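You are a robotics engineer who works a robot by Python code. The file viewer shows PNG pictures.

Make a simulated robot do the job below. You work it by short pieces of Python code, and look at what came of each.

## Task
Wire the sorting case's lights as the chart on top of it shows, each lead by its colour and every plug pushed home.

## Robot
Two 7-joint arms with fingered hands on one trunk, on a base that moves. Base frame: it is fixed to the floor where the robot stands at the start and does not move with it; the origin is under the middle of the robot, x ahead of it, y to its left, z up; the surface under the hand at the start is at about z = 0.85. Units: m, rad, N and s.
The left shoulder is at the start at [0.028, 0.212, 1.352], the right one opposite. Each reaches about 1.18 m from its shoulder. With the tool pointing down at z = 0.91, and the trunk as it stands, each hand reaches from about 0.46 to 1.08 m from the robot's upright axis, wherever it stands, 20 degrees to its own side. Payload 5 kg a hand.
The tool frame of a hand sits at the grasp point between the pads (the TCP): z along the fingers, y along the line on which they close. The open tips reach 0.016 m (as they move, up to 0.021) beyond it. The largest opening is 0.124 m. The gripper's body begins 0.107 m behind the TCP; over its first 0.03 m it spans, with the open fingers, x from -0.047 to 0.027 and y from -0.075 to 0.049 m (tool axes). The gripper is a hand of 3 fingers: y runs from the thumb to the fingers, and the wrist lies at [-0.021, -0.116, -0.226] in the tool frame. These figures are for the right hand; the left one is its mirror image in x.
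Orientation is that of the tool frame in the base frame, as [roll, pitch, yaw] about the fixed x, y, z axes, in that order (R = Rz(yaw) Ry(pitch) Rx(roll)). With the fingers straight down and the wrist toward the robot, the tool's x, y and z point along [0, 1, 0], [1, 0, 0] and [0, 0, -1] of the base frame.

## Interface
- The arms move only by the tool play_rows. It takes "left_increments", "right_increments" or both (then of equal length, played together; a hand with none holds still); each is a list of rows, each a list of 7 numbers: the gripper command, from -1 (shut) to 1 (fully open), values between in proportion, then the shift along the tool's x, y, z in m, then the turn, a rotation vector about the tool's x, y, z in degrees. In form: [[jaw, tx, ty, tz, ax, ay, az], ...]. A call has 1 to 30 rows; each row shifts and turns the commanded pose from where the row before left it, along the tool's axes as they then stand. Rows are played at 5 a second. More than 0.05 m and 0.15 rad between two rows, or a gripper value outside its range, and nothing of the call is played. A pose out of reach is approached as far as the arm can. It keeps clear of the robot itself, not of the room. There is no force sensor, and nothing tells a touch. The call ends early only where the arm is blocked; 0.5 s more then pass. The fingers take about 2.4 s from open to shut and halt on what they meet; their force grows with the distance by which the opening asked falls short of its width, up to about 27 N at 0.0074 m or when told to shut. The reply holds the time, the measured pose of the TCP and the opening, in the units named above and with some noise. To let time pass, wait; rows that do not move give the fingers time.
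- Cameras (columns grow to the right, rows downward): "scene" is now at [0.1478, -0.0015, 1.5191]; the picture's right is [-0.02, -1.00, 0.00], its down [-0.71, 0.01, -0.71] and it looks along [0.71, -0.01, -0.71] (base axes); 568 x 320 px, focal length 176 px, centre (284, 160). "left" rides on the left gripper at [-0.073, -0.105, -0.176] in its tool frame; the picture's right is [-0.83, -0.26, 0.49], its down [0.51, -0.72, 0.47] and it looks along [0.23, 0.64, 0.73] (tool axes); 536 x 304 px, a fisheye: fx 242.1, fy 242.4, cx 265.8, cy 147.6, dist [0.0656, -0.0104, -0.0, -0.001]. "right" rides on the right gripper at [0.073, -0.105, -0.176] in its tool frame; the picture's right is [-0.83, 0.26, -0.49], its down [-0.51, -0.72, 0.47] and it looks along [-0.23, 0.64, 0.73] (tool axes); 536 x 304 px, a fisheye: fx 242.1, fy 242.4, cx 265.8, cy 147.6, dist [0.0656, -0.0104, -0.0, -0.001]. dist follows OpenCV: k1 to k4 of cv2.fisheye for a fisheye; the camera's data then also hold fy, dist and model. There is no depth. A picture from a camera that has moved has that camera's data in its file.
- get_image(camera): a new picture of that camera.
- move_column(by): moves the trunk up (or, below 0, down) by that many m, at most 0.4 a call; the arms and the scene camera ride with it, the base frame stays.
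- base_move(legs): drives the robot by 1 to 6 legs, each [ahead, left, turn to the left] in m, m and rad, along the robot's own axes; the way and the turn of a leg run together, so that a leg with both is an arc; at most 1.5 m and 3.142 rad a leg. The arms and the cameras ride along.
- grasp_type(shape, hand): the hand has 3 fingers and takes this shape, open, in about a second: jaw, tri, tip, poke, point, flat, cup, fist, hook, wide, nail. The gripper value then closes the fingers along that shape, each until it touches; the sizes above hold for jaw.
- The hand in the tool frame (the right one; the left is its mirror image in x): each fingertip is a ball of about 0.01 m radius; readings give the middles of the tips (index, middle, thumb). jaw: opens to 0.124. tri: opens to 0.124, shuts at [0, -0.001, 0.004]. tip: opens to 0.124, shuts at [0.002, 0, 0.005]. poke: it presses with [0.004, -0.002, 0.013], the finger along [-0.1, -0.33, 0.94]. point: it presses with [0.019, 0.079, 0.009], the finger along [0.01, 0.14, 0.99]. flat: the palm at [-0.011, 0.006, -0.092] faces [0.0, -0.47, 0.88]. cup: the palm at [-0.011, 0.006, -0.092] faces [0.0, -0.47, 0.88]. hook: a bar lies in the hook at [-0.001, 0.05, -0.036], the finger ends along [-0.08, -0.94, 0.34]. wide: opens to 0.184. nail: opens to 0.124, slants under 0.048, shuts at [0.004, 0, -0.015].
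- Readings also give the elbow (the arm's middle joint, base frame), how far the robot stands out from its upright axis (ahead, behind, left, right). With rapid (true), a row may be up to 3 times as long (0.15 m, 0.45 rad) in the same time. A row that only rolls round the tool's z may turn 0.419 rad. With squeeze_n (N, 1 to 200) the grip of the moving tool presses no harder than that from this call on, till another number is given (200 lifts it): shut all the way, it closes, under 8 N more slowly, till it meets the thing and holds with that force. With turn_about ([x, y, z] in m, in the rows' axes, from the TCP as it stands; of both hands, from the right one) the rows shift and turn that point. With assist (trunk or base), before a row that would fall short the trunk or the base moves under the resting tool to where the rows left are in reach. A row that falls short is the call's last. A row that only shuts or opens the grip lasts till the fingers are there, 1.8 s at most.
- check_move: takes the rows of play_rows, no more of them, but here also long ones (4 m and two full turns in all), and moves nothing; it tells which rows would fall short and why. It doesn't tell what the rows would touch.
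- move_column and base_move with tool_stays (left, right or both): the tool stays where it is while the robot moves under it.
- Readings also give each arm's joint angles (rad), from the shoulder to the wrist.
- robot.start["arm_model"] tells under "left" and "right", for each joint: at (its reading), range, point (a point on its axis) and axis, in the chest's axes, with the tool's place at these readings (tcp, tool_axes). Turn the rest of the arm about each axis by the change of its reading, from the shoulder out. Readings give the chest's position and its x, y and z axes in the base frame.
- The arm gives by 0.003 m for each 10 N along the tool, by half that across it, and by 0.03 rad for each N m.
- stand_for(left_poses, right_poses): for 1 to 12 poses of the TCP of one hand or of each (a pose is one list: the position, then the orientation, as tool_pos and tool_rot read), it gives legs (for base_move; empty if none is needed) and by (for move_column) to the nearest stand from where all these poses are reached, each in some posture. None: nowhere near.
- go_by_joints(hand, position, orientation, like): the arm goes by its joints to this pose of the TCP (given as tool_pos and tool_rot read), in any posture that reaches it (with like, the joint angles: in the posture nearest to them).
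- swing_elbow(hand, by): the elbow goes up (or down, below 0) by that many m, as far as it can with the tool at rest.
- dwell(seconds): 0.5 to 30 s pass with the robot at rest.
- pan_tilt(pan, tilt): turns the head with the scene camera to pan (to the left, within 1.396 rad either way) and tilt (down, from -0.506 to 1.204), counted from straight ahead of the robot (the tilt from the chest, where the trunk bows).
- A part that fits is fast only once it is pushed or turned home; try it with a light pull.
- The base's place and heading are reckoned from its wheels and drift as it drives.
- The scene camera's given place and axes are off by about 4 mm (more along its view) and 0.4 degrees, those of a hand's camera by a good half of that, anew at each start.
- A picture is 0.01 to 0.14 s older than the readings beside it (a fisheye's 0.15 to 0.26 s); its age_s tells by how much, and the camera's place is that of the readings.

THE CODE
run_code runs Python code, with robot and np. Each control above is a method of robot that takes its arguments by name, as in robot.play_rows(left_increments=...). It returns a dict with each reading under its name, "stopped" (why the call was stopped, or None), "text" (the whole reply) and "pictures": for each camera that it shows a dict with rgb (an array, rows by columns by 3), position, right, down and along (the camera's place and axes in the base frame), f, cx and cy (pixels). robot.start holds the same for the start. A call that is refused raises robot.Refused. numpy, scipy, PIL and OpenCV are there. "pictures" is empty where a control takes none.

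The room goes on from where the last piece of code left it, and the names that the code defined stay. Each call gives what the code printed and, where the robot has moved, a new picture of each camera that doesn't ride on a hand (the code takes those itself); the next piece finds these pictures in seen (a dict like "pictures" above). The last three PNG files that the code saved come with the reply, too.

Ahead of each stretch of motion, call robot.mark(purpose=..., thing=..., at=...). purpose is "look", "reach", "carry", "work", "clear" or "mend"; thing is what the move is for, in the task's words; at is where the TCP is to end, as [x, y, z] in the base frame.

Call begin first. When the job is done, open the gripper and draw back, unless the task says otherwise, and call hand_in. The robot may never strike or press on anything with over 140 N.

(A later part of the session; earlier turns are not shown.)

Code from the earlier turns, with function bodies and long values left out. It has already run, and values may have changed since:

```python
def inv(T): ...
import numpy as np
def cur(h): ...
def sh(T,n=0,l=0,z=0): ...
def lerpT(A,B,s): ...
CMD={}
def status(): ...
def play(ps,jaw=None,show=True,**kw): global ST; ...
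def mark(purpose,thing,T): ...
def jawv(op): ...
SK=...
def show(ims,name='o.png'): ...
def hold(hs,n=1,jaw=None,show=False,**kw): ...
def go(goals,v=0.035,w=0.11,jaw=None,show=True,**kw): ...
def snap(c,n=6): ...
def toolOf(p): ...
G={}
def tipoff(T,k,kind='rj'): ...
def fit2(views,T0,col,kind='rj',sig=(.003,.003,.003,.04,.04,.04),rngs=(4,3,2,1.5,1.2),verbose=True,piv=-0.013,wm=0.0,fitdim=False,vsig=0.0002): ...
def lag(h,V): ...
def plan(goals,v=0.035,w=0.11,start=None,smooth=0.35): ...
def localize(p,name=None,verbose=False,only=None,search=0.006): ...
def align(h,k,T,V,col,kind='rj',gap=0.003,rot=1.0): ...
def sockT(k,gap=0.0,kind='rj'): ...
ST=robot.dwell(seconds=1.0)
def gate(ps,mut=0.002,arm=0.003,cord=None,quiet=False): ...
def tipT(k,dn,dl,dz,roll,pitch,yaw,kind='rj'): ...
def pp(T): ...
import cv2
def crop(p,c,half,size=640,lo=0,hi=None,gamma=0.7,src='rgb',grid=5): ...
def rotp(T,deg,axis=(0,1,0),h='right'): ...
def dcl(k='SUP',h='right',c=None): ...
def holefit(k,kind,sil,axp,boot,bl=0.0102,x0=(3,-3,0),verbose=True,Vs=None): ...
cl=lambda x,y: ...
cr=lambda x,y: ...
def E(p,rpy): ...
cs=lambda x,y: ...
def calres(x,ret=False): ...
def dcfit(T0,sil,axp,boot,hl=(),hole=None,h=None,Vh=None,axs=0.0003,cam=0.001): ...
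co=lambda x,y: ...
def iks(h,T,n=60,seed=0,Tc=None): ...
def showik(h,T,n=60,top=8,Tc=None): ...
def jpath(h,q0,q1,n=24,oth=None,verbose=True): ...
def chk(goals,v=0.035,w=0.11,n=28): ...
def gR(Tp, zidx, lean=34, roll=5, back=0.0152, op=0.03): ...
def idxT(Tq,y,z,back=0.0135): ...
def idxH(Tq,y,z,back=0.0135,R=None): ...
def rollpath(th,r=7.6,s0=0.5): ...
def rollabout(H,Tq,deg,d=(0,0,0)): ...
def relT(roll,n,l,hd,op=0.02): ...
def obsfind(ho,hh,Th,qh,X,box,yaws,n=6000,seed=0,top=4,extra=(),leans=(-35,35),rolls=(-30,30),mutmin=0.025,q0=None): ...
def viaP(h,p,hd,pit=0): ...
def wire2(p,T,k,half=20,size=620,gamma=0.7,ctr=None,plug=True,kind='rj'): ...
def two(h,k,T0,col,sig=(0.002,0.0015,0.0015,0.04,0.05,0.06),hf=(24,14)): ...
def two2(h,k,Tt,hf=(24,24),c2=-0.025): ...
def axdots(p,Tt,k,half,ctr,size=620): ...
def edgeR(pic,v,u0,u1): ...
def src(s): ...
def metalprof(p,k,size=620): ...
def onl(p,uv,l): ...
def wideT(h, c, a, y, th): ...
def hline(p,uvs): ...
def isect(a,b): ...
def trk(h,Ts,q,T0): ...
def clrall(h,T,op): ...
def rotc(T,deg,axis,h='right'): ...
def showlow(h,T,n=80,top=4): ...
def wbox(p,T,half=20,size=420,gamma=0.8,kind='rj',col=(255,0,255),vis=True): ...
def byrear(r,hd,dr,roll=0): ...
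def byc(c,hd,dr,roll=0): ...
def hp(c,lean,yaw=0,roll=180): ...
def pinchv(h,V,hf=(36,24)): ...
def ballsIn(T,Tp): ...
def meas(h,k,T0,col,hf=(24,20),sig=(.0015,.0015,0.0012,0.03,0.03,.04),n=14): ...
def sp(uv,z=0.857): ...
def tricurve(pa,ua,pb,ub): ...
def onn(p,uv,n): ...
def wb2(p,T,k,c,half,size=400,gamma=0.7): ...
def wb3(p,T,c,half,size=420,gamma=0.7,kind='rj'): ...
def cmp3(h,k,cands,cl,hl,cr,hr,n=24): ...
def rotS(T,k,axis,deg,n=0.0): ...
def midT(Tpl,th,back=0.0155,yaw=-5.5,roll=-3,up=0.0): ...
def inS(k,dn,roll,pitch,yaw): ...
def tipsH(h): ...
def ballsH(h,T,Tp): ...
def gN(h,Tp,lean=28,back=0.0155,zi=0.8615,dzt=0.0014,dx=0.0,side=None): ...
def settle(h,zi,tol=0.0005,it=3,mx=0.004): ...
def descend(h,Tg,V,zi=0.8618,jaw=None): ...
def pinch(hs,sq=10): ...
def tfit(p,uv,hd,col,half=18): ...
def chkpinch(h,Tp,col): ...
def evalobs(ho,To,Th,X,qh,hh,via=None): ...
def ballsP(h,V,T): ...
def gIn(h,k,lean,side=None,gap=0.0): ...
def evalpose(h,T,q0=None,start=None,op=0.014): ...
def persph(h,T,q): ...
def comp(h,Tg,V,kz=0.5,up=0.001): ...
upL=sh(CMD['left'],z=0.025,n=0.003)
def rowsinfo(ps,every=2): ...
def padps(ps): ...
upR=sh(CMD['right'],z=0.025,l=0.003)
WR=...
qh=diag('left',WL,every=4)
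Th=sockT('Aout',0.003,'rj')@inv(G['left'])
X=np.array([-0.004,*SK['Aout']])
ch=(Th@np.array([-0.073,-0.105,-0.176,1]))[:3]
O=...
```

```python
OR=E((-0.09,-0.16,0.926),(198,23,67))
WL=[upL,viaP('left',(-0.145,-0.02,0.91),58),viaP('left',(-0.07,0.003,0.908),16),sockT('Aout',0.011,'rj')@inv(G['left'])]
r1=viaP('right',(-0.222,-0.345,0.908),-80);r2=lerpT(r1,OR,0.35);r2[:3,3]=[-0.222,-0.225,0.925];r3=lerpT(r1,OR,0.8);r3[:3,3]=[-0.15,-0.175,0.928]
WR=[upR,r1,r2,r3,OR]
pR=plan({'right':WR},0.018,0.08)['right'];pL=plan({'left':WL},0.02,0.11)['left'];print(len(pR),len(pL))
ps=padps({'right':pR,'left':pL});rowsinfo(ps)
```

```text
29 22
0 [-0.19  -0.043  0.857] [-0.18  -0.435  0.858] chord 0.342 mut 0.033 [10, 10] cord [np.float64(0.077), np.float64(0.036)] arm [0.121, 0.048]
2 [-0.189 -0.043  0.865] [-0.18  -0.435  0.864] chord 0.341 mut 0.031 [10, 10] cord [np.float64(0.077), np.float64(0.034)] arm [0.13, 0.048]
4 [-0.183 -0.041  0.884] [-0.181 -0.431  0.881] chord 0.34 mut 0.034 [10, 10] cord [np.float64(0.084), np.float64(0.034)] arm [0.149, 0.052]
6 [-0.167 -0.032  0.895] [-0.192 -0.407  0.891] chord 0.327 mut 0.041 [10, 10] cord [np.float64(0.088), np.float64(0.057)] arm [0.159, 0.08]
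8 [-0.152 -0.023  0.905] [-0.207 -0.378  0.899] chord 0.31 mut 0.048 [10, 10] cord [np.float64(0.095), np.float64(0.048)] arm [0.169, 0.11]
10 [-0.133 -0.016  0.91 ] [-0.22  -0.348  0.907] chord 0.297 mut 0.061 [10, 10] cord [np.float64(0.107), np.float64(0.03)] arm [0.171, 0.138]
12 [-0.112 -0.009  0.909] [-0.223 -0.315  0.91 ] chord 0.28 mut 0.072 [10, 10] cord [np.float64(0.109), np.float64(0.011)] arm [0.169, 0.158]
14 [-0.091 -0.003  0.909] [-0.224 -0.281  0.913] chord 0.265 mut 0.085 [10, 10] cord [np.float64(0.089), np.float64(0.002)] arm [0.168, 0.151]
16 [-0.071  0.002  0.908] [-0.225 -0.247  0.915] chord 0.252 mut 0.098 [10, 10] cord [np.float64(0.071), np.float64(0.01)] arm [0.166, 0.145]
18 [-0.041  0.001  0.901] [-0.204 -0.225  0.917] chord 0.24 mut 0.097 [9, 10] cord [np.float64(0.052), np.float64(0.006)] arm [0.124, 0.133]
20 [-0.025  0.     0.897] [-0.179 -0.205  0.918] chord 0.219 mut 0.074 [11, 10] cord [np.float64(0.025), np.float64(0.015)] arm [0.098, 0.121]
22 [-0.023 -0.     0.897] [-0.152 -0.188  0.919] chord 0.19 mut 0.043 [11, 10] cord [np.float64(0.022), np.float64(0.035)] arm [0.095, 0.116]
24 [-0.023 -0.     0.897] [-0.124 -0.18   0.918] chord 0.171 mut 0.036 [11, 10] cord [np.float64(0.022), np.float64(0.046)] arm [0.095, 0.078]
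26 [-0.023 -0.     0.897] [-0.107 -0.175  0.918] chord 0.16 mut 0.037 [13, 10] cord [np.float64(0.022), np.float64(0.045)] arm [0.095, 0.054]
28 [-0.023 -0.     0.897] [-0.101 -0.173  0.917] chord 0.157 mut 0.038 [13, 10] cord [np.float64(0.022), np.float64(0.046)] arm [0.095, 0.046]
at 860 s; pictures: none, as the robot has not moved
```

```python
r1=viaP('right',(-0.234,-0.345,0.905),-78);r2=lerpT(r1,OR,0.2);r2[:3,3]=[-0.236,-0.215,0.922];r3=lerpT(r1,OR,0.75);r3[:3,3]=[-0.16,-0.162,0.928]
WR=[upR,r1,r2,r3,OR]
pR=plan({'right':WR},0.02,0.085)['right'];pL=plan({'left':WL},0.02,0.11)['left'];print(len(pR),len(pL))
ps=padps({'right':pR,'left':pL});rowsinfo(ps,3)
if gate(ps,cord=0.012):
    mark('carry','the blue lead (A OUT to B IN)',WL[-1])
    play(ps,show=False,squeeze_n=12);status()
    h='left';k='Aout'
    T,V=meas(h,k,cur(h)@G[h],'blue',hf=(30,26),sig=(.003,.002,0.002,0.05,0.05,.06));print(ballsP(h,V,T))
    show([cv2.resize(V[x]['rgb'].astype(np.uint8),None,fx=1.5,fy=1.5) for x in ('left','right')],'a.png')
```

```text
29 22
0 [-0.19  -0.043  0.857] [-0.18  -0.435  0.858] chord 0.342 mut 0.033 [10, 10] cord [np.float64(0.077), np.float64(0.036)] arm [0.121, 0.048]
3 [-0.187 -0.043  0.876] [-0.181 -0.434  0.873] chord 0.34 mut 0.030 [10, 10] cord [np.float64(0.079), np.float64(0.033)] arm [0.14, 0.05]
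6 [-0.167 -0.032  0.895] [-0.197 -0.405  0.89 ] chord 0.325 mut 0.040 [10, 10] cord [np.float64(0.088), np.float64(0.062)] arm [0.159, 0.081]
9 [-0.143 -0.02   0.909] [-0.226 -0.359  0.902] chord 0.302 mut 0.054 [10, 10] cord [np.float64(0.1), np.float64(0.044)] arm [0.172, 0.123]
12 [-0.112 -0.009  0.909] [-0.235 -0.307  0.908] chord 0.278 mut 0.073 [10, 10] cord [np.float64(0.109), np.float64(0.026)] arm [0.169, 0.168]
15 [-0.081 -0.     0.908] [-0.236 -0.252  0.911] chord 0.255 mut 0.093 [10, 10] cord [np.float64(0.08), np.float64(0.03)] arm [0.168, 0.161]
18 [-0.041  0.001  0.901] [-0.212 -0.212  0.915] chord 0.236 mut 0.107 [9, 10] cord [np.float64(0.052), np.float64(0.026)] arm [0.124, 0.137]
21 [-0.023 -0.     0.897] [-0.173 -0.181  0.918] chord 0.197 mut 0.052 [9, 10] cord [np.float64(0.022), np.float64(0.037)] arm [0.095, 0.12]
24 [-0.023 -0.     0.897] [-0.126 -0.175  0.918] chord 0.167 mut 0.031 [11, 10] cord [np.float64(0.022), np.float64(0.051)] arm [0.095, 0.082]
27 [-0.023 -0.     0.897] [-0.103 -0.173  0.917] chord 0.158 mut 0.038 [13, 10] cord [np.float64(0.022), np.float64(0.046)] arm [0.095, 0.049]
28 [-0.023 -0.     0.897] [-0.101 -0.173  0.917] chord 0.157 mut 0.038 [13, 10] cord [np.float64(0.022), np.float64(0.046)] arm [0.095, 0.046]
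rows 29 {'right': [0.046, 0.029, 0.169, 0.0], 'left': [0.095, 0.029, 0.016, 0.0]} mut 0.030 cord {'right': 0.022, 'left': 0.022} OK
t 866.0
 left at [-0.0393  0.0006  0.9043] off [ 2.3  0.8 -1.5] mm [ 0.  -0.1 -0.3] deg open 0.0107 clr 0.094/0.054 q [ 1.68  0.49 -1.96  1.58  0.47 -0.35  0.3 ] tips [[-3.8, 13.5, 4.9], [-0.2, -18.2, 3.7]]
 right at [-0.0875 -0.1617  0.9234] off [ 2.5 -1.7 -2.6] mm [ 0.  -0.2  0.1] deg open 0.0120 clr 0.044/0.028 q [ 0.91  0.08 -0.28  1.39 -0.28 -1.89  0.3 ] tips [[2.3, 13.1, 4.9], [-1.1, -18.1, 3.4]]
plug [-0.022   0.0005  0.897 ] rpy [ 2.4 -2.1 -4.6] d [-1.2  0.8  1.1] sd [0.2 0.2 0.3] [0.7 0.8 0.4] n [86, 22] mad px 0.12 
tip [-10.04  -0.5    0.43] lag [ 1.6  0.8 -0.8]
[[-16.3 -15.    4.2]
 [-17.6  16.9   3.6]]
at 868 s; pictures: scene, o.png, a.png
```

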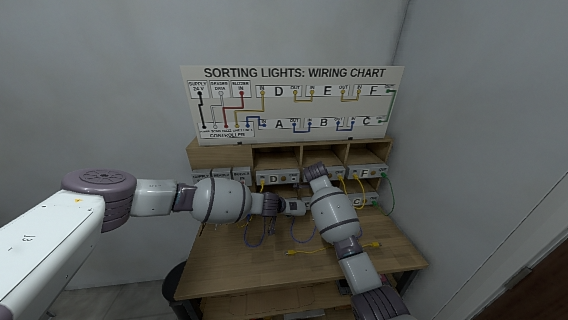

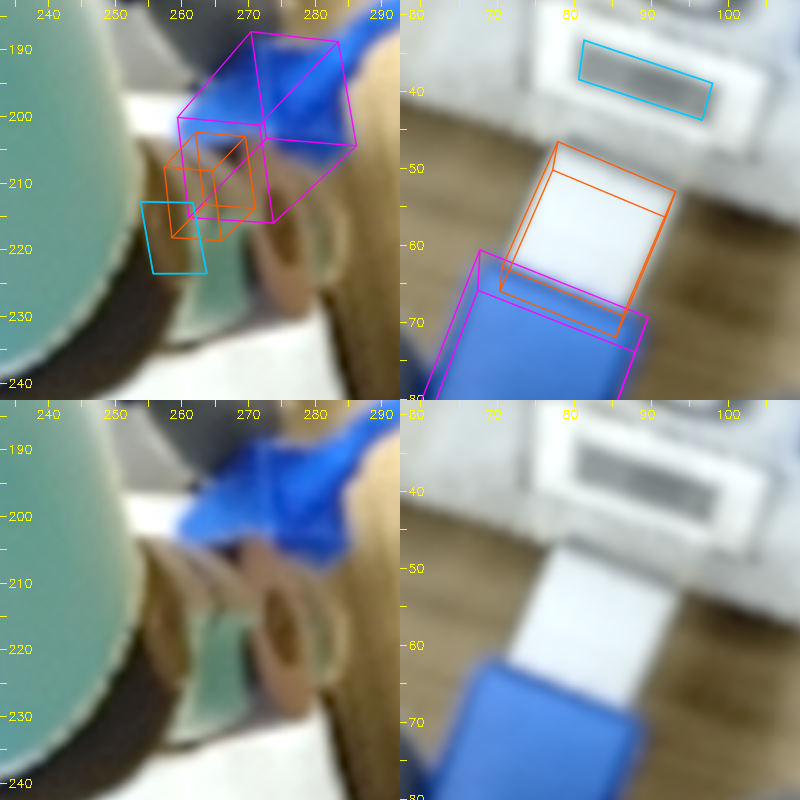

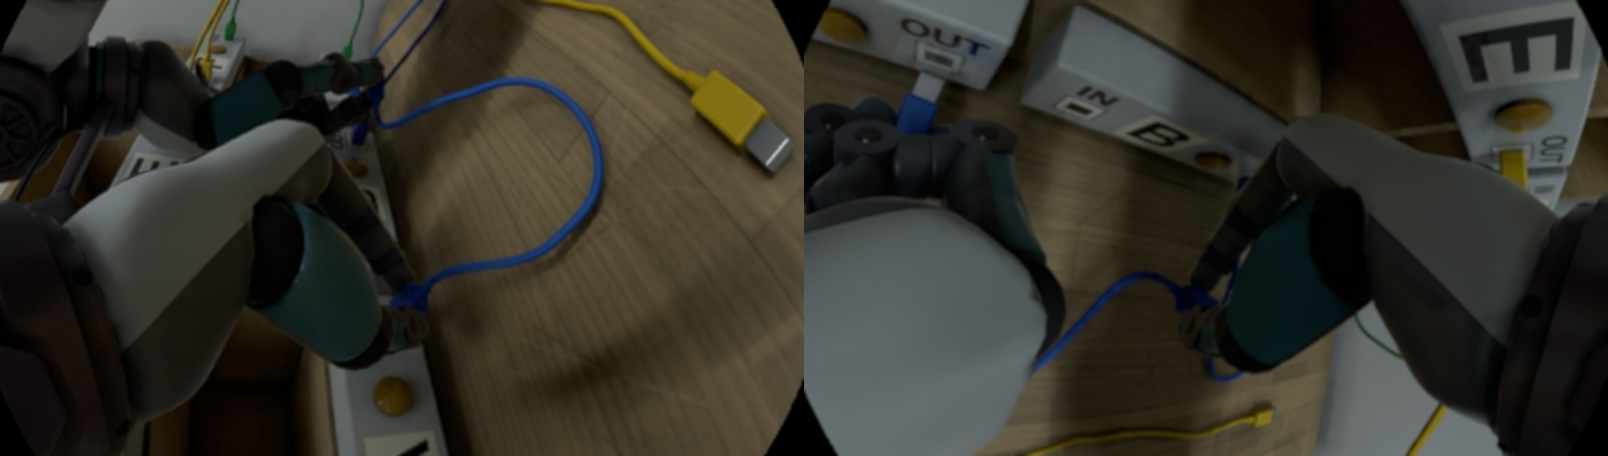

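```python
align(h,k,T,V,'blue',gap=0.003)
status()
T,V=meas(h,k,cur(h)@G[h],'blue',hf=(24,26));print(ballsP(h,V,T))
```

```text
t 869.3
 left at [-0.0323  0.0004  0.9072] off [1.9 2.2 0.6] mm [-0.1 -0.  -0. ] deg open 0.0126 clr 0.089/0.048 q [ 1.65  0.49 -1.91  1.56  0.48 -0.39  0.35] tips [[-3.8, 13.5, 4.9], [0.3, -17.9, 3.2]]
 right at [-0.0877 -0.1618  0.9232] off [ 2.3 -1.8 -2.8] mm [ 0.  -0.3  0. ] deg open 0.0120 clr 0.045/0.028 q [ 0.91  0.08 -0.28  1.39 -0.28 -1.89  0.3 ] tips [[2.3, 13.1, 4.9], [-1.1, -18.1, 3.4]]
plug [-0.0154  0.0009  0.8988] rpy [ 0.7 -1.   0.6] d [-0.8 -0.5  0.1] sd [0.3 0.2 0.3] [0.8 0.7 0.5] n [78, 18] mad px 0.10 
tip [-3.45  1.04  2.03] lag [1.  1.6 0.5]
[[-16.5 -15.    4.2]
 [-17.1  16.7   4. ]]
at 870 s; pictures: scene, o.png
```

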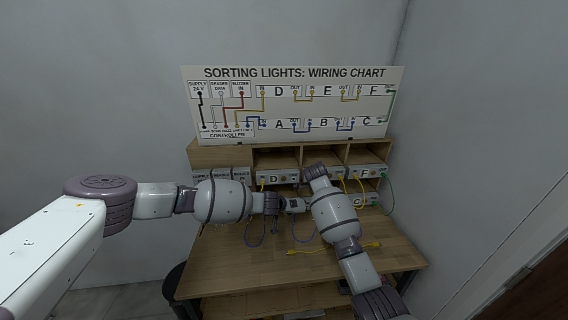

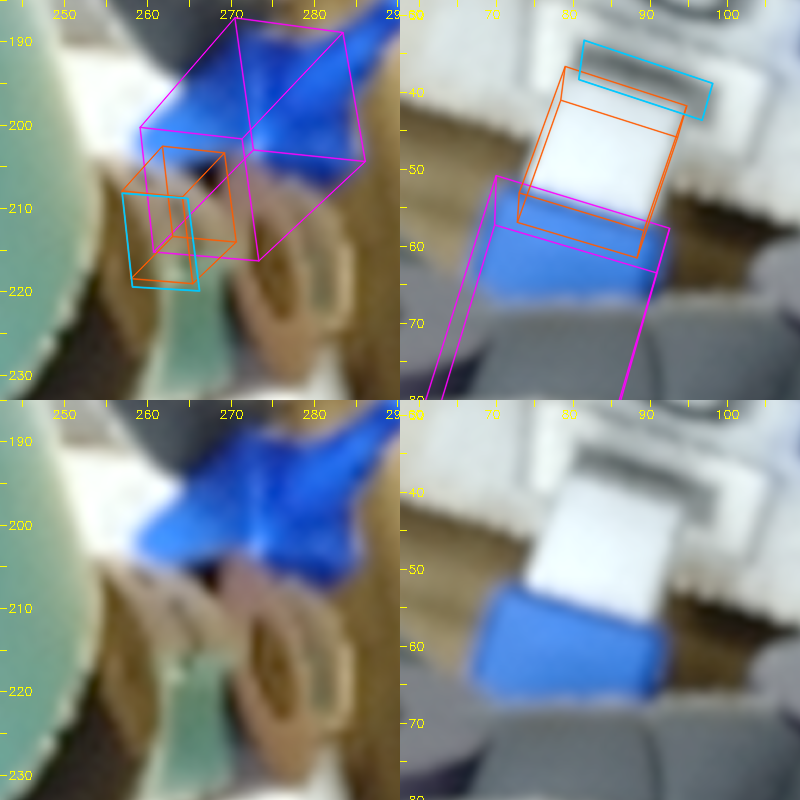

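```python
V=cmp3(h,k,[(-3.45,1.04,2.03,0.7,-1,0.6),(-3.05,1.1,1.0,0.7,-1,0.6),(-3.85,1.0,3.0,0.7,-1,0.6)],(272,201),18,(84,50),22)
```

```text
lag [1.  1.6 0.5]
at 870 s; pictures: o.png
```

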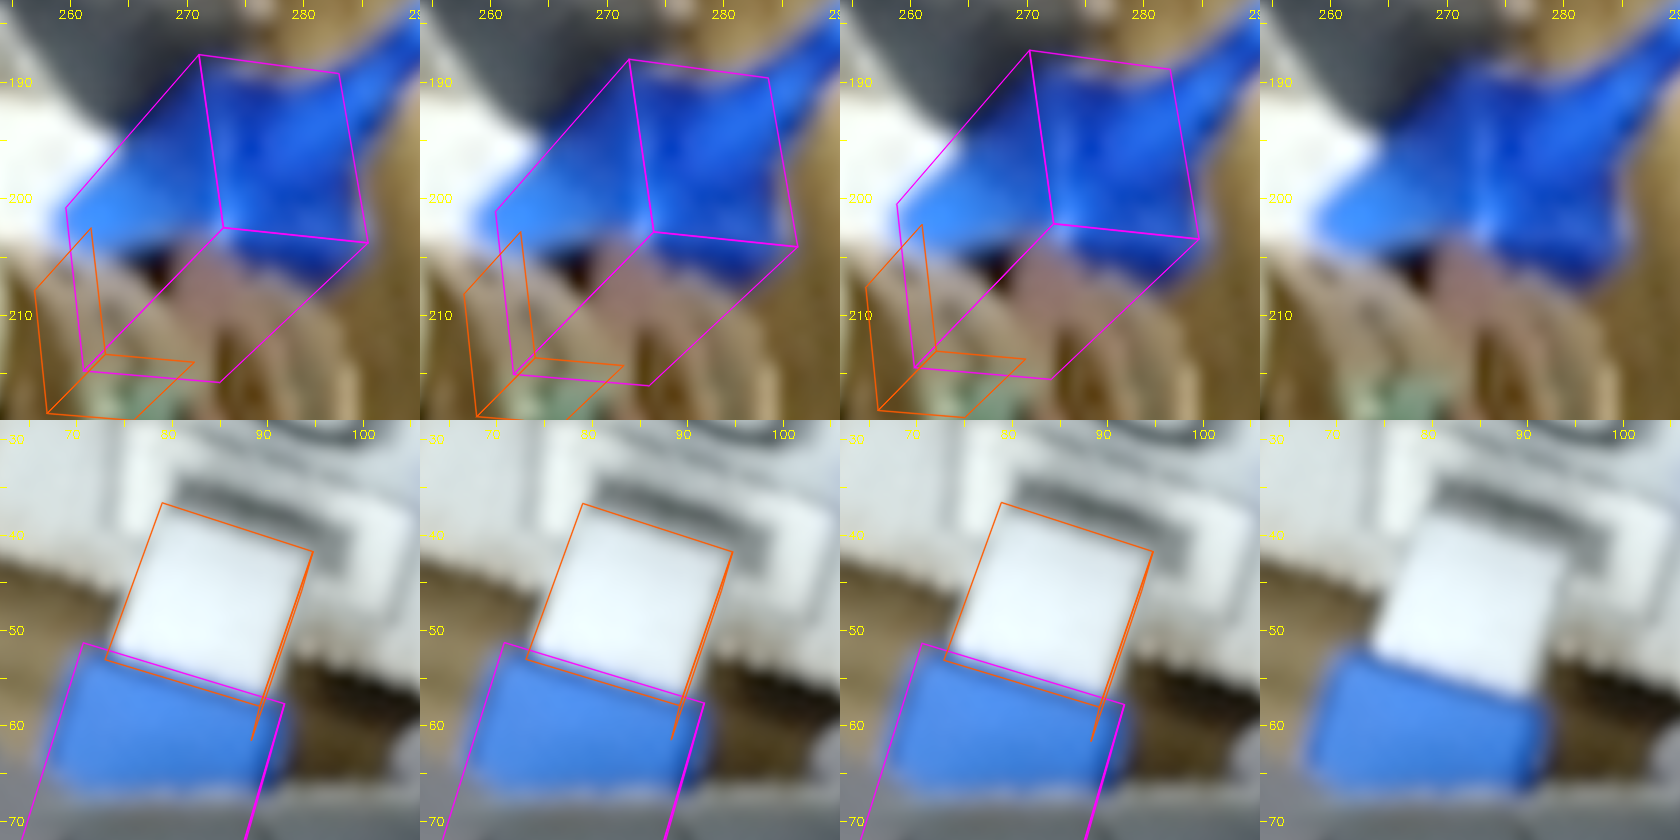

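```python
align(h,k,T,V,'blue',gap=0.0018)
status()
T,V=meas(h,k,cur(h)@G[h],'blue',hf=(24,26));print(ballsP(h,V,T))
```

```text
t 870.8
 left at [-0.0313 -0.0002  0.9035] off [ 1.   2.2 -1.7] mm [-0.2  0.   0.2] deg open 0.0126 clr 0.082/0.046 q [ 1.66  0.48 -1.93  1.54  0.51 -0.35  0.34] tips [[-3.8, 13.5, 4.9], [0.3, -17.9, 3.2]]
 right at [-0.0876 -0.1619  0.9233] off [ 2.4 -1.9 -2.7] mm [ 0.  -0.3  0. ] deg open 0.0120 clr 0.045/0.028 q [ 0.91  0.08 -0.28  1.39 -0.28 -1.89  0.3 ] tips [[2.3, 13.1, 4.9], [-1.1, -18.1, 3.4]]
plug [-0.0135 -0.0003  0.8967] rpy [ 0.6 -2.  -0.7] d [ 0.4 -0.7  1.5] sd [0.3 0.2 0.3] [1.  0.8 0.5] n [74, 18] mad px 0.16 
tip [-1.46 -0.44  0.17] lag [ 0.8  1.3 -0. ]
[[-16.8 -15.1   4.7]
 [-17.7  16.6   4.2]]
at 872 s; pictures: scene, o.png
```

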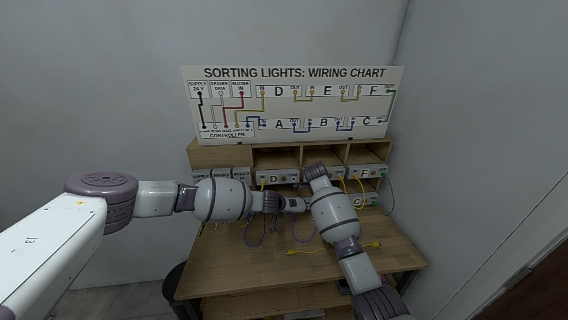

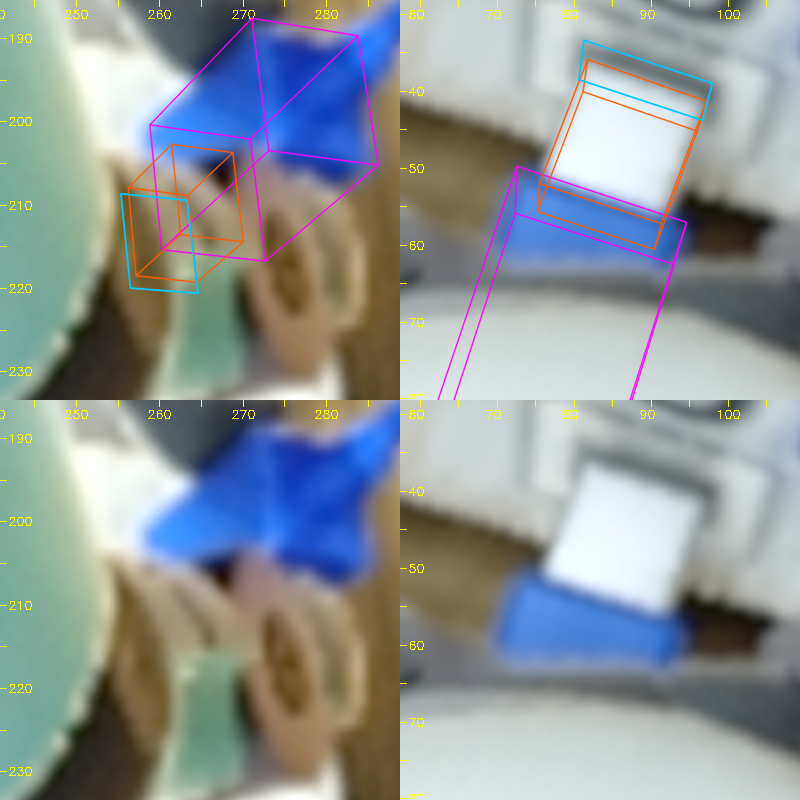

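```python
G[h]=inv(toolOf(V[h]))@T
mark('work','the blue lead (A OUT to B IN)',sh(CMD[h],n=0.007))
go({h:[sh(CMD[h],n=0.001,l=0.0003),sh(CMD[h],n=0.007,l=0.0003)]},v=0.0025,w=0.04,show=False)
status()
V={x:localize(snap(x,10)) for x in ('left','right')};Tp=toolOf(V[h])@G[h];e=tipoff(Tp,k,'rj');print(e)
V=cmp3(h,k,[(5,0,0,0,0,0),(3,0,0,0,0,0),(0,0,0,0,0,0)],(272,201),18,(86,46),22)
```

```text
t 873.8
 left at [-0.0248 -0.002   0.9061] off [0.6 0.1 0.9] mm [-0.3 -0.   0.4] deg open 0.0126 clr 0.075/0.039 q [ 1.67  0.47 -1.94  1.52  0.53 -0.33  0.33] tips [[-2.6, 11.6, 4.9], [0.1, -15.5, 3.1]]
 right at [-0.0879 -0.1619  0.9237] off [ 2.1 -1.9 -2.3] mm [-0.1 -0.3  0. ] deg open 0.0120 clr 0.045/0.029 q [ 0.91  0.08 -0.28  1.39 -0.28 -1.89  0.3 ] tips [[2.3, 13.1, 4.9], [-1.1, -18.1, 3.4]]
[ 4.87 -1.19  1.13]
lag [0.1 0.4 0.9]
at 874 s; pictures: scene, o.png
```

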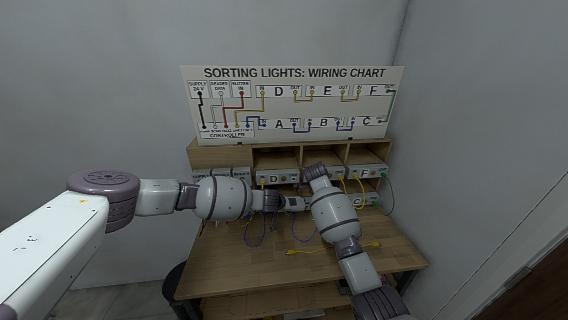

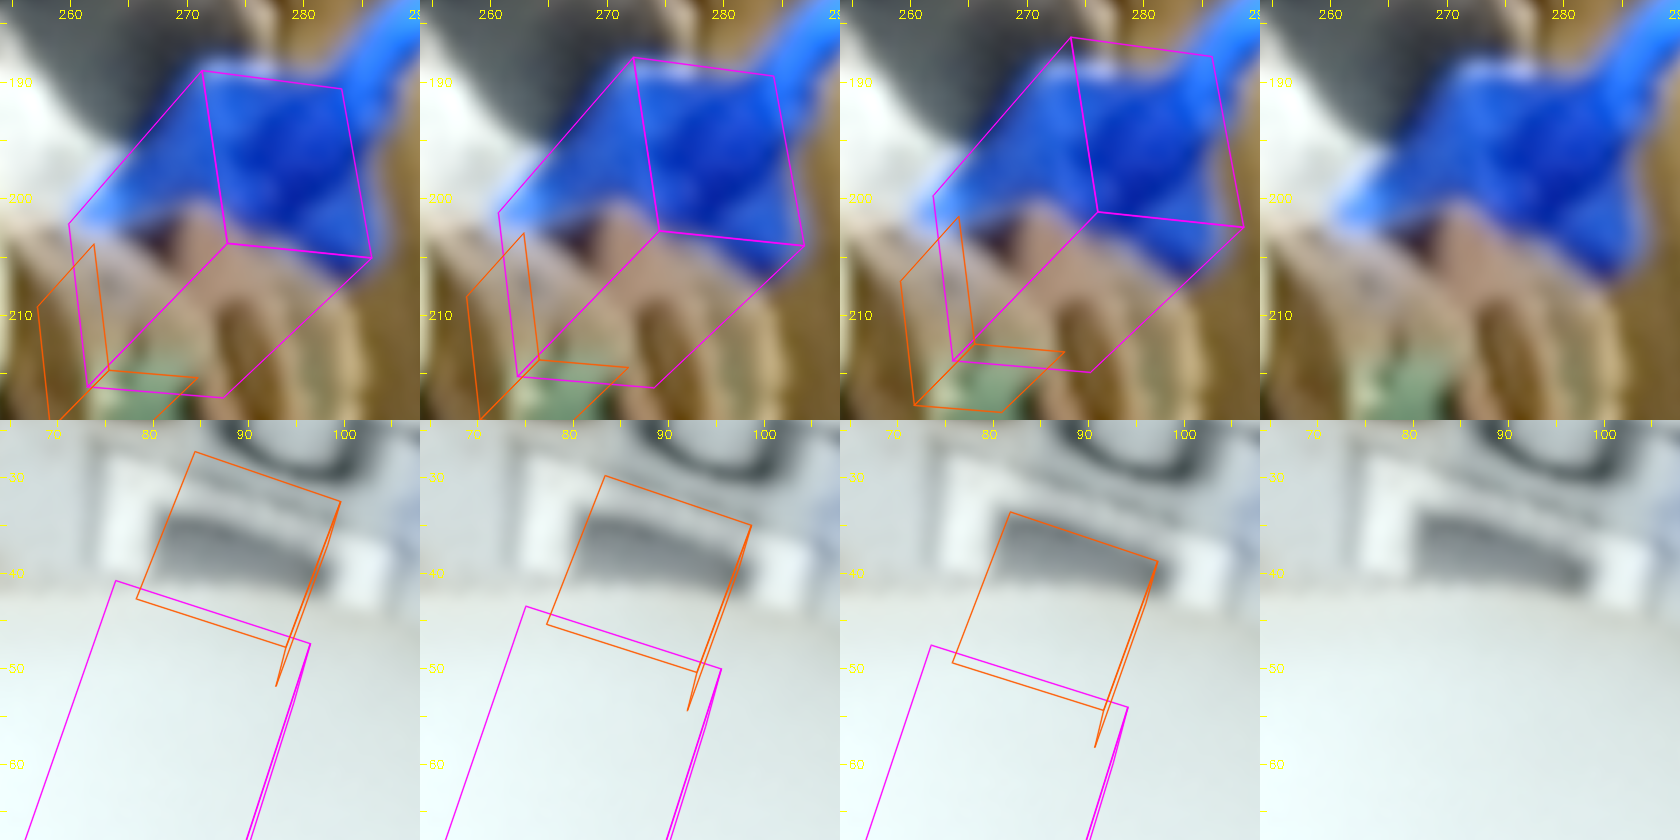

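```python
print(ballsP(h,V,tipT(k,4.5,0,0,0,0,0)))
T=fit2([V['left']],tipT(k,4.5,0,0,0,0,0),'blue','rj',sig=(.003,.0004,0.0004,0.03,0.04,.03),rngs=(2.5,2,1.5,1.2),wm=0.6);print(tipoff(T,k,'rj'),ballsP(h,V,T))
print(ST['text'][-1500:])
show([crop(V['left'],(270,200),45,600,gamma=0.6)[0],crop(V['right'],(84,80),70,600,gamma=0.6)[0]],'a.png')
```

```text
[[-16.  -13.9   5.1]
 [-17.2  13.4   4.8]]
plug [-0.0091 -0.0001  0.8972] rpy [-0.5 -0.8 -0.1] d [-1.5 -0.1  0. ] sd [0.6 0.3 0.3] [1.4 1.1 1.2] n [17] mad px 0.06 
[ 2.95 -0.11  0.37] [[-14.4 -13.9   5. ]
 [-15.7  13.4   4.9]]
t: 873.8
left_tool_pos: [0.884, 0.0359, 0.9061]
left_tool_rot: [2.992, -0.599, 0.29]
left_opening: 0.0126
left_shape: tip
left_fingertips: [[-0.0026, 0.0116, 0.0049], [0.0132, -0.0024, -0.0704], [0.0001, -0.0155, 0.0031]]
left_joint angles: [1.669, 0.473, -1.943, 1.524, 0.529, -0.332, 0.333]
left_elbow: [0.5374, 0.4888, 1.2791]
right_tool_pos: [0.8401, -0.1303, 0.9237]
right_tool_rot: [-2.828, 0.406, 1.288]
right_opening: 0.012
right_shape: tip
right_fingertips: [[0.0023, 0.0131, 0.0049], [-0.0117, -0.0022, -0.0703], [-0.0011, -0.0181, 0.0034]]
right_joint angles: [0.911, 0.084, -0.283, 1.393, -0.276, -1.89, 0.298]
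right_elbow: [0.4251, -0.1553, 0.9991]
left joints allow a turn about the tool's z of: [0.349, -1.571]
trunk travel left (down, up): [-0.535, 0.029]
robot x, y, heading: [0.0736, 0.0899, 0.003]
stands out: [0.861, 0.26, 0.492, 0.315]
chest position: [0.0792, 0.0892, 1.356]
chest axes: [[0.9724, -0.0002, -0.2331], [0.0002, 1.0, 0.0001], [0.2331, -0.0001, 0.9724]]
head pan, tilt: [-0.002, 0.501]
at 874 s; pictures: a.png
```

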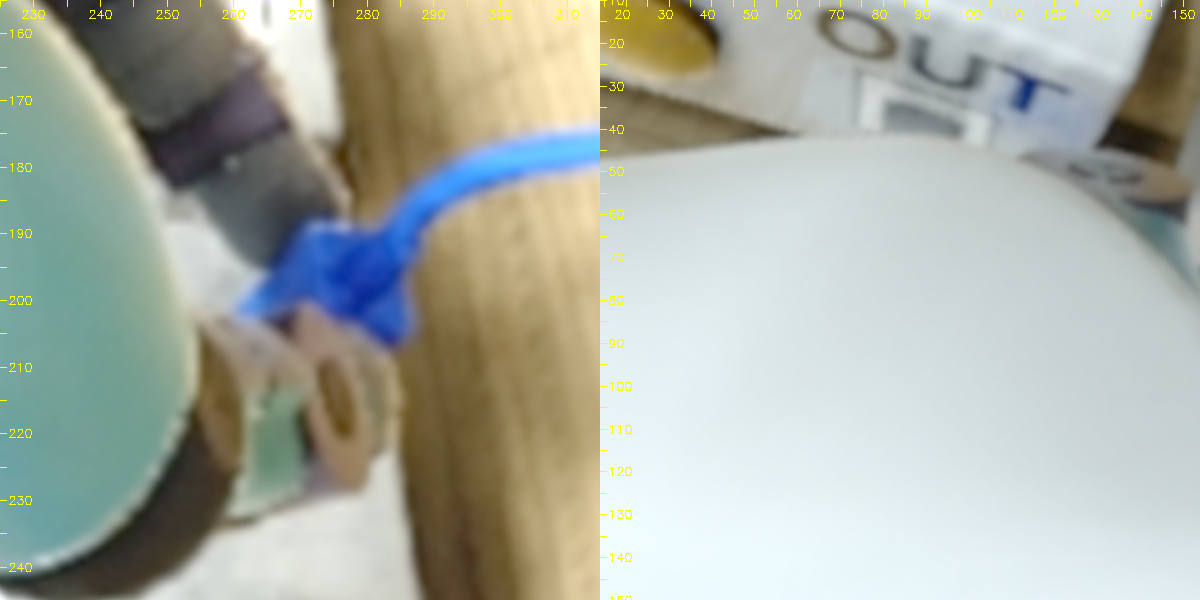

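```python
go({h:[sh(CMD[h],n=0.001,z=-0.0008,l=0.0003),sh(CMD[h],n=0.0045,z=-0.0012,l=0.0006)]},v=0.002,w=0.04,show=False)
status()
V={x:localize(snap(x,14)) for x in ('left','right')}
T=fit2([V['left']],tipT(k,7,0,0,0,0,0),'blue','rj',sig=(.003,.0004,0.0004,0.03,0.04,.03),rngs=(2.5,2,1.5,1.2),wm=0.6);print(tipoff(T,k,'rj'),ballsP(h,V,T))
V=cmp3(h,k,[(9,0,0,0,0,0),(7,0,0,0,0,0),(5,0,0,0,0,0)],(272,201),18,(86,46),22)
```

```text
t 875.3
 left at [-0.0223 -0.0018  0.906 ] off [-1.5 -0.2  2. ] mm [-0.3 -0.   0.4] deg open 0.0103 clr 0.070/0.035 q [ 1.67  0.47 -1.95  1.51  0.54 -0.32  0.33] tips [[-2.6, 11.6, 4.9], [-0.2, -14.8, 3.5]]
 right at [-0.0883 -0.1616  0.9226] off [ 1.7 -1.6 -3.4] mm [-0.1 -0.3  0. ] deg open 0.0110 clr 0.045/0.029 q [ 0.91  0.08 -0.28  1.39 -0.28 -1.89  0.3 ] tips [[2.3, 13.1, 4.9], [-1.2, -19.0, 3.5]]
plug [-0.0059 -0.0002  0.8973] rpy [-0.  -2.2 -1.2] d [-0.9  0.1 -0.1] sd [0.7 0.3 0.3] [1.4 1.7 1.4] n [15] mad px 0.13 
[ 6.05 -0.4   0.84] [[-13.6 -14.1   4.9]
 [-15.3  12.4   4.2]]
lag [-0.8 -0.3  1.8]
at 875 s; pictures: scene, o.png
```

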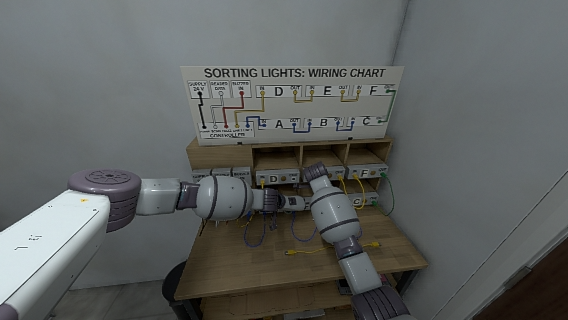

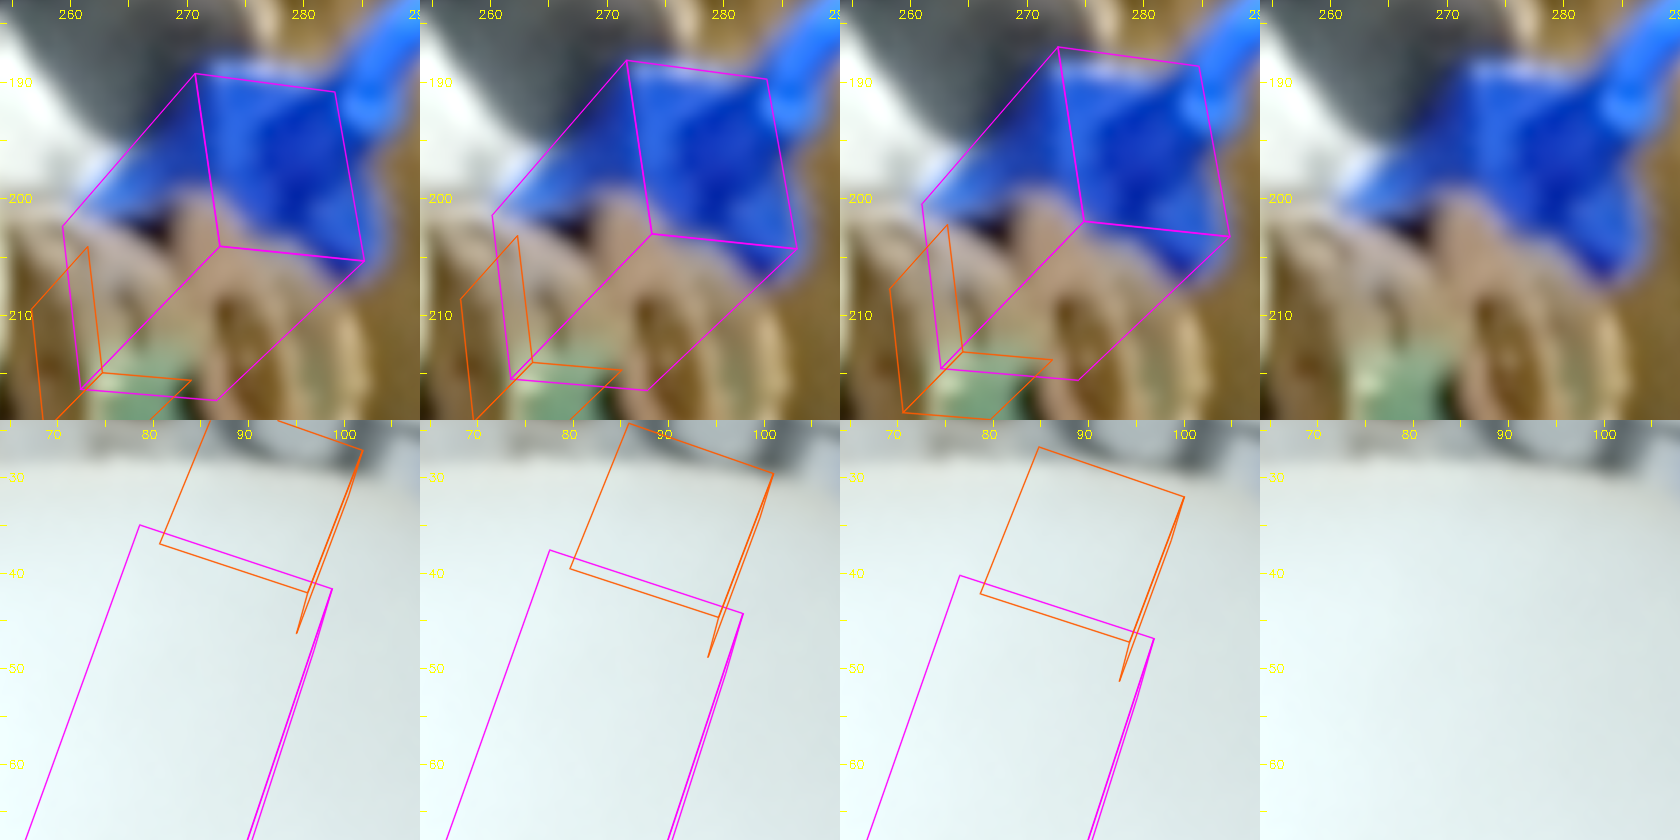

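```python
go({h:[sh(CMD[h],n=0.003,z=-0.0015,l=0.0005)]},v=0.002,w=0.04,show=False)
status()
V={x:localize(snap(x,14)) for x in ('left','right')}
T=fit2([V['left']],tipT(k,7,0,0,0,0,0),'blue','rj',sig=(.003,.0004,0.0004,0.03,0.04,.03),rngs=(2.5,2,1.5,1.2),wm=0.6);print(tipoff(T,k,'rj'),ballsP(h,V,T),lag(h,V))
show([wb3(V['left'],tipT(k,d_,0,0,0,0,0),(272,201),18) for d_ in (9,7.5,6)]+[crop(V['left'],(272,201),18,420,gamma=0.7)[0]])
```

```text
t 876.0
 left at [-0.0208 -0.002   0.9059] off [-2.9 -0.9  3.4] mm [-0.2 -0.1  0.1] deg open 0.0104 clr 0.070/0.034 q [ 1.67  0.47 -1.95  1.51  0.54 -0.32  0.33] tips [[-2.6, 11.6, 4.9], [-2.3, -14.2, 3.3]]
 right at [-0.0886 -0.1616  0.923 ] off [ 1.4 -1.6 -3. ] mm [-0.1 -0.3  0. ] deg open 0.0110 clr 0.045/0.029 q [ 0.91  0.08 -0.28  1.39 -0.28 -1.89  0.3 ] tips [[2.3, 13.1, 4.9], [-1.2, -19.0, 3.5]]
plug [-0.0056 -0.      0.8972] rpy [ 0.3 -2.2 -1.1] d [-0.6  0.3 -0.3] sd [0.7 0.3 0.3] [1.4 1.8 1.5] n [14] mad px 0.14 
[ 6.41 -0.24  0.66] [[-13.4 -14.1   5. ]
 [-17.   11.4   3.2]] [-3.3 -0.7  3.1]
at 876 s; pictures: scene, o.png
```

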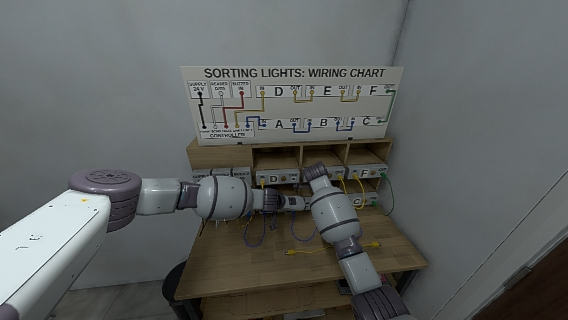

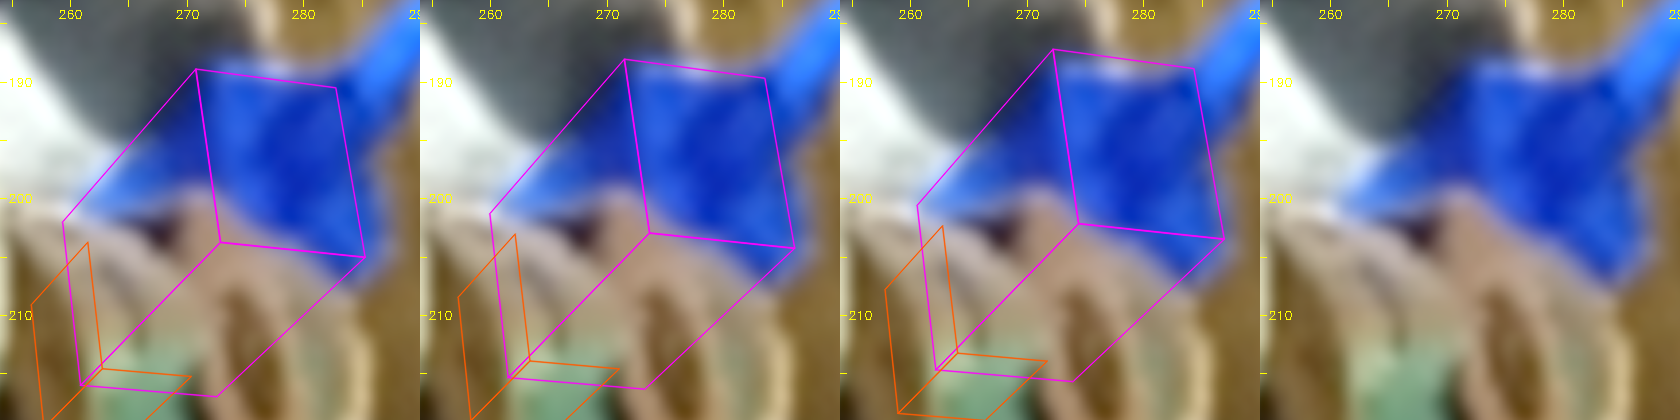

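```python
mark('work','the blue lead (A OUT to B IN)',sh(CMD[h],n=-0.0056,z=-0.0011))
hold([h],1,jaw={h:jawv(0.023)})
go({h:[sh(CMD[h],n=-0.0056,z=-0.0011)]},v=0.004,show=False)
status()
V={x:localize(snap(x,14)) for x in ('left','right')}
T=fit2([V['left']],tipT(k,6.7,0,0,0,0,0),'blue','rj',sig=(.002,.0004,0.0004,0.03,0.04,.03),rngs=(2.5,2,1.5,1.2),wm=0.6);print(tipoff(T,k,'rj'),ballsP(h,V,T),lag(h,V))
show([wb3(V['left'],tipT(k,d_,0,0,0,0,0),(270,203),22) for d_ in (8,6.7,5)]+[crop(V['left'],(270,203),22,420,gamma=0.7)[0]])
```

```text
t 878.7
 left at [-0.0234 -0.0002  0.9007] off [ 0.1  0.9 -0.7] mm [-0.2  0.1  0.1] deg open 0.0248 clr 0.071/0.035 q [ 1.66  0.47 -1.94  1.51  0.53 -0.32  0.33] tips [[-2.3, 20.8, 4.7], [0.0, -23.5, 3.6]]
 right at [-0.0873 -0.1616  0.922 ] off [ 2.7 -1.6 -4. ] mm [-0.1 -0.2  0.1] deg open 0.0110 clr 0.044/0.028 q [ 0.91  0.08 -0.28  1.39 -0.28 -1.89  0.3 ] tips [[2.3, 13.1, 4.9], [-1.2, -19.0, 3.5]]
plug [-0.0049  0.0007  0.8968] rpy [ 0.  -2.1  0.3] d [ 0.4  0.6 -0.7] sd [0.6 0.3 0.3] [1.3 0.7 0.9] n [39] mad px 0.08 
[7.04 0.76 0.24] [[-14.4 -21.1   2.5]
 [-17.2  23.1  -0.8]] [ 1.3  1.7 -0.2]
at 879 s; pictures: scene, o.png
```

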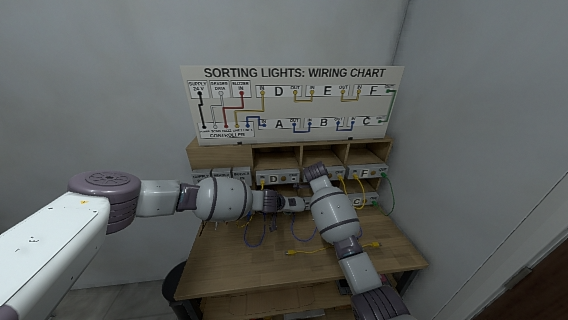

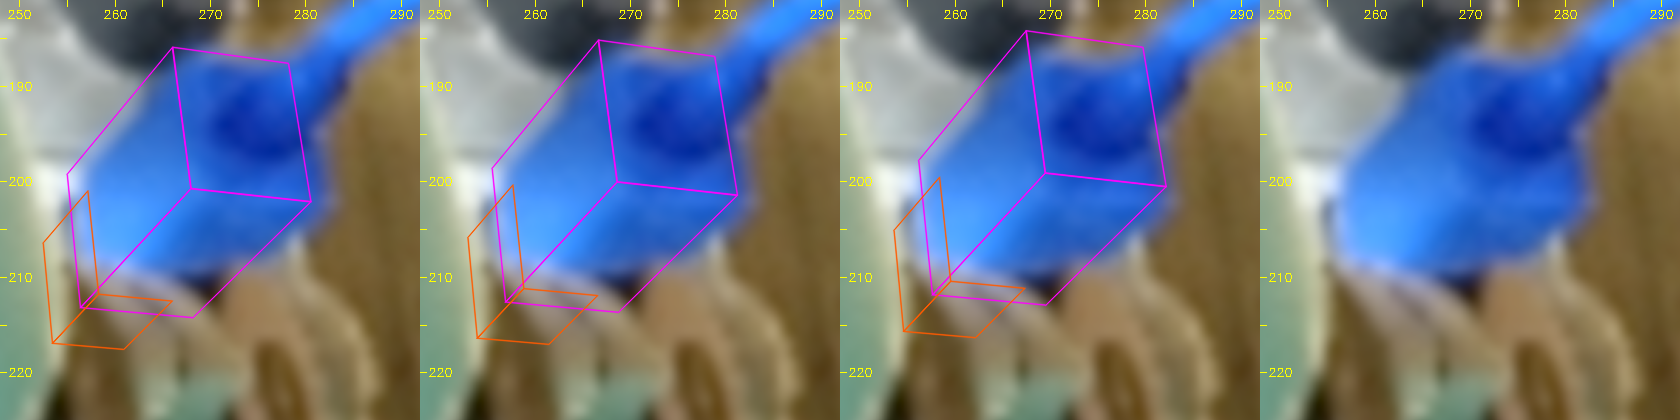

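```python
pinch([h],200)
C0=CMD[h].copy()
go({h:[sh(C0,n=0.0095,z=-0.003,l=0.0)]},v=0.003,w=0.04,show=False,squeeze_n=200)
status()
V={x:localize(snap(x,14)) for x in ('left','right')}
T=fit2([V['left']],tipT(k,10,0,0,0,0,0),'blue','rj',sig=(.003,.0004,0.0004,0.03,0.04,.03),rngs=(2.5,2,1.5,1.2),wm=0.6);print(tipoff(T,k,'rj'),ballsP(h,V,T),lag(h,V))
show([wb3(V['left'],tipT(k,d_,0,0,0,0,0),(270,201),20) for d_ in (11.8,10,8)]+[crop(V['left'],(270,201),20,420,gamma=0.7)[0]])
```

```text
width [0.0297] [array([0.8948, 0.895 ])]
t 881.6
 left at [-0.018  -0.0012  0.9017] off [-4.1 -0.1  3.3] mm [-0.4 -0.1  0.2] deg open 0.0114 clr 0.068/0.033 q [ 1.67  0.46 -1.95  1.49  0.55 -0.31  0.32] tips [[-4.3, 12.0, 5.2], [-2.5, -16.7, 3.2]]
 right at [-0.0897 -0.1614  0.9248] off [ 0.3 -1.4 -1.2] mm [-0.1 -0.1  0.1] deg open 0.0110 clr 0.047/0.030 q [ 0.91  0.08 -0.28  1.39 -0.28 -1.89  0.3 ] tips [[2.3, 13.1, 4.9], [-1.2, -19.0, 3.5]]
plug [-0.0047  0.0003  0.897 ] rpy [-1.  -2.5 -0.6] d [-2.7  0.4 -0.6] sd [0.6 0.3 0.3] [1.4 1.2 1.2] n [20] mad px 0.09 
[7.28 0.16 0.54] [[-13.7 -14.3  -0.5]
 [-16.2  14.4  -0.9]] [-5.1 -0.1  2.9]
at 882 s; pictures: scene, o.png
```

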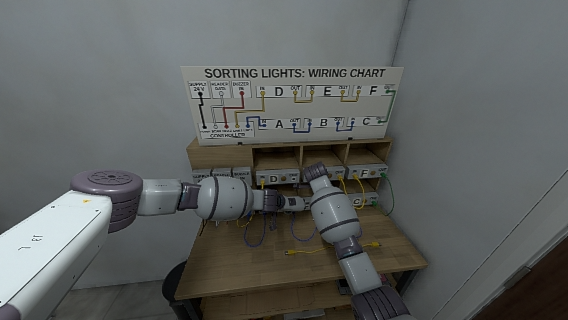

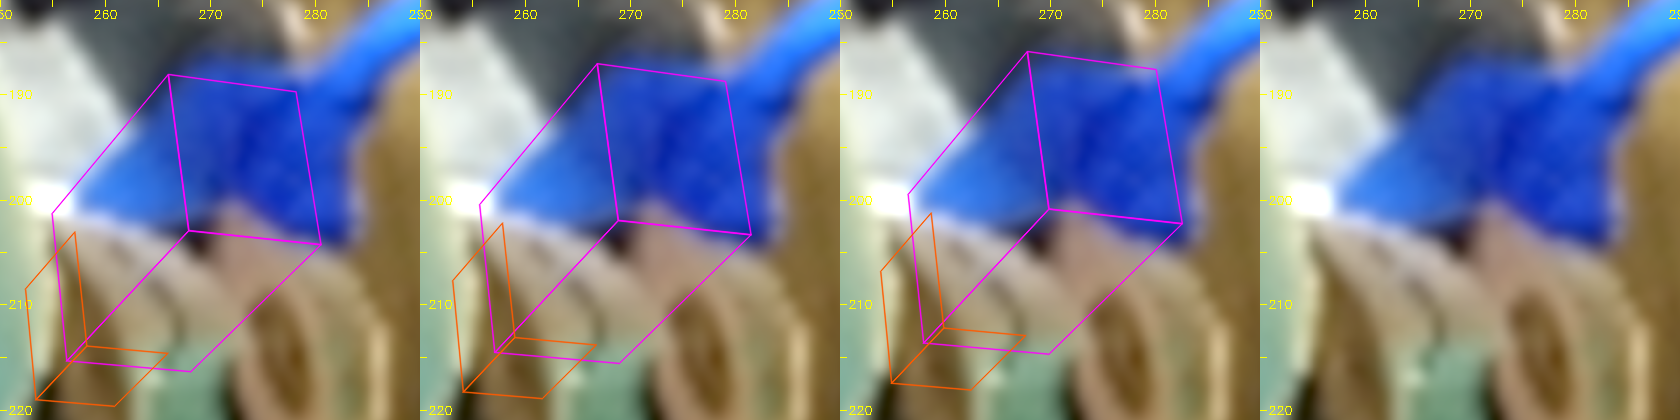

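```python
go({h:[sh(CMD[h],n=0.005,z=0.0),sh(CMD[h],n=0.009,z=-0.002,l=0.0003)]},v=0.003,w=0.04,show=False,squeeze_n=200)
status()
V={x:localize(snap(x,14)) for x in ('left','right')}
T=fit2([V['left']],tipT(k,11,0,0,0,0,0),'blue','rj',sig=(.003,.0004,0.0004,0.03,0.04,.03),rngs=(2.5,2,1.5,1.2),wm=0.6);print(tipoff(T,k,'rj'),ballsP(h,V,T),lag(h,V))
show([wb3(V['left'],tipT(k,d_,0,0,0,0,0),(270,201),20) for d_ in (11.8,10,8)]+[crop(V['left'],(270,201),20,420,gamma=0.7)[0]])
```

```text
t 882.9
 left at [-0.0144 -0.0006  0.9015] off [-9.4  0.1  5.1] mm [-0.3 -0.2  0.3] deg open 0.0115 clr 0.061/0.026 q [ 1.68  0.45 -1.97  1.47  0.56 -0.29  0.32] tips [[-4.3, 12.0, 5.2], [-3.3, -17.3, 3.1]]
 right at [-0.0902 -0.1607  0.924 ] off [-0.2 -0.7 -2. ] mm [-0.1 -0.1  0.1] deg open 0.0110 clr 0.046/0.029 q [ 0.91  0.08 -0.28  1.39 -0.28 -1.89  0.3 ] tips [[2.3, 13.1, 4.9], [-1.2, -19.0, 3.5]]
plug [-0.0016  0.0003  0.8969] rpy [-0.8 -1.6 -0.4] d [-0.6  0.4 -0.5] sd [0.6 0.3 0.3] [1.4 1.1 1.1] n [21] mad px 0.15 
[10.36  0.19  0.24] [[-12.2 -14.3  -0.4]
 [-15.4  14.9  -1.3]] [-9.4 -0.4  5.1]
at 883 s; pictures: scene, o.png
```

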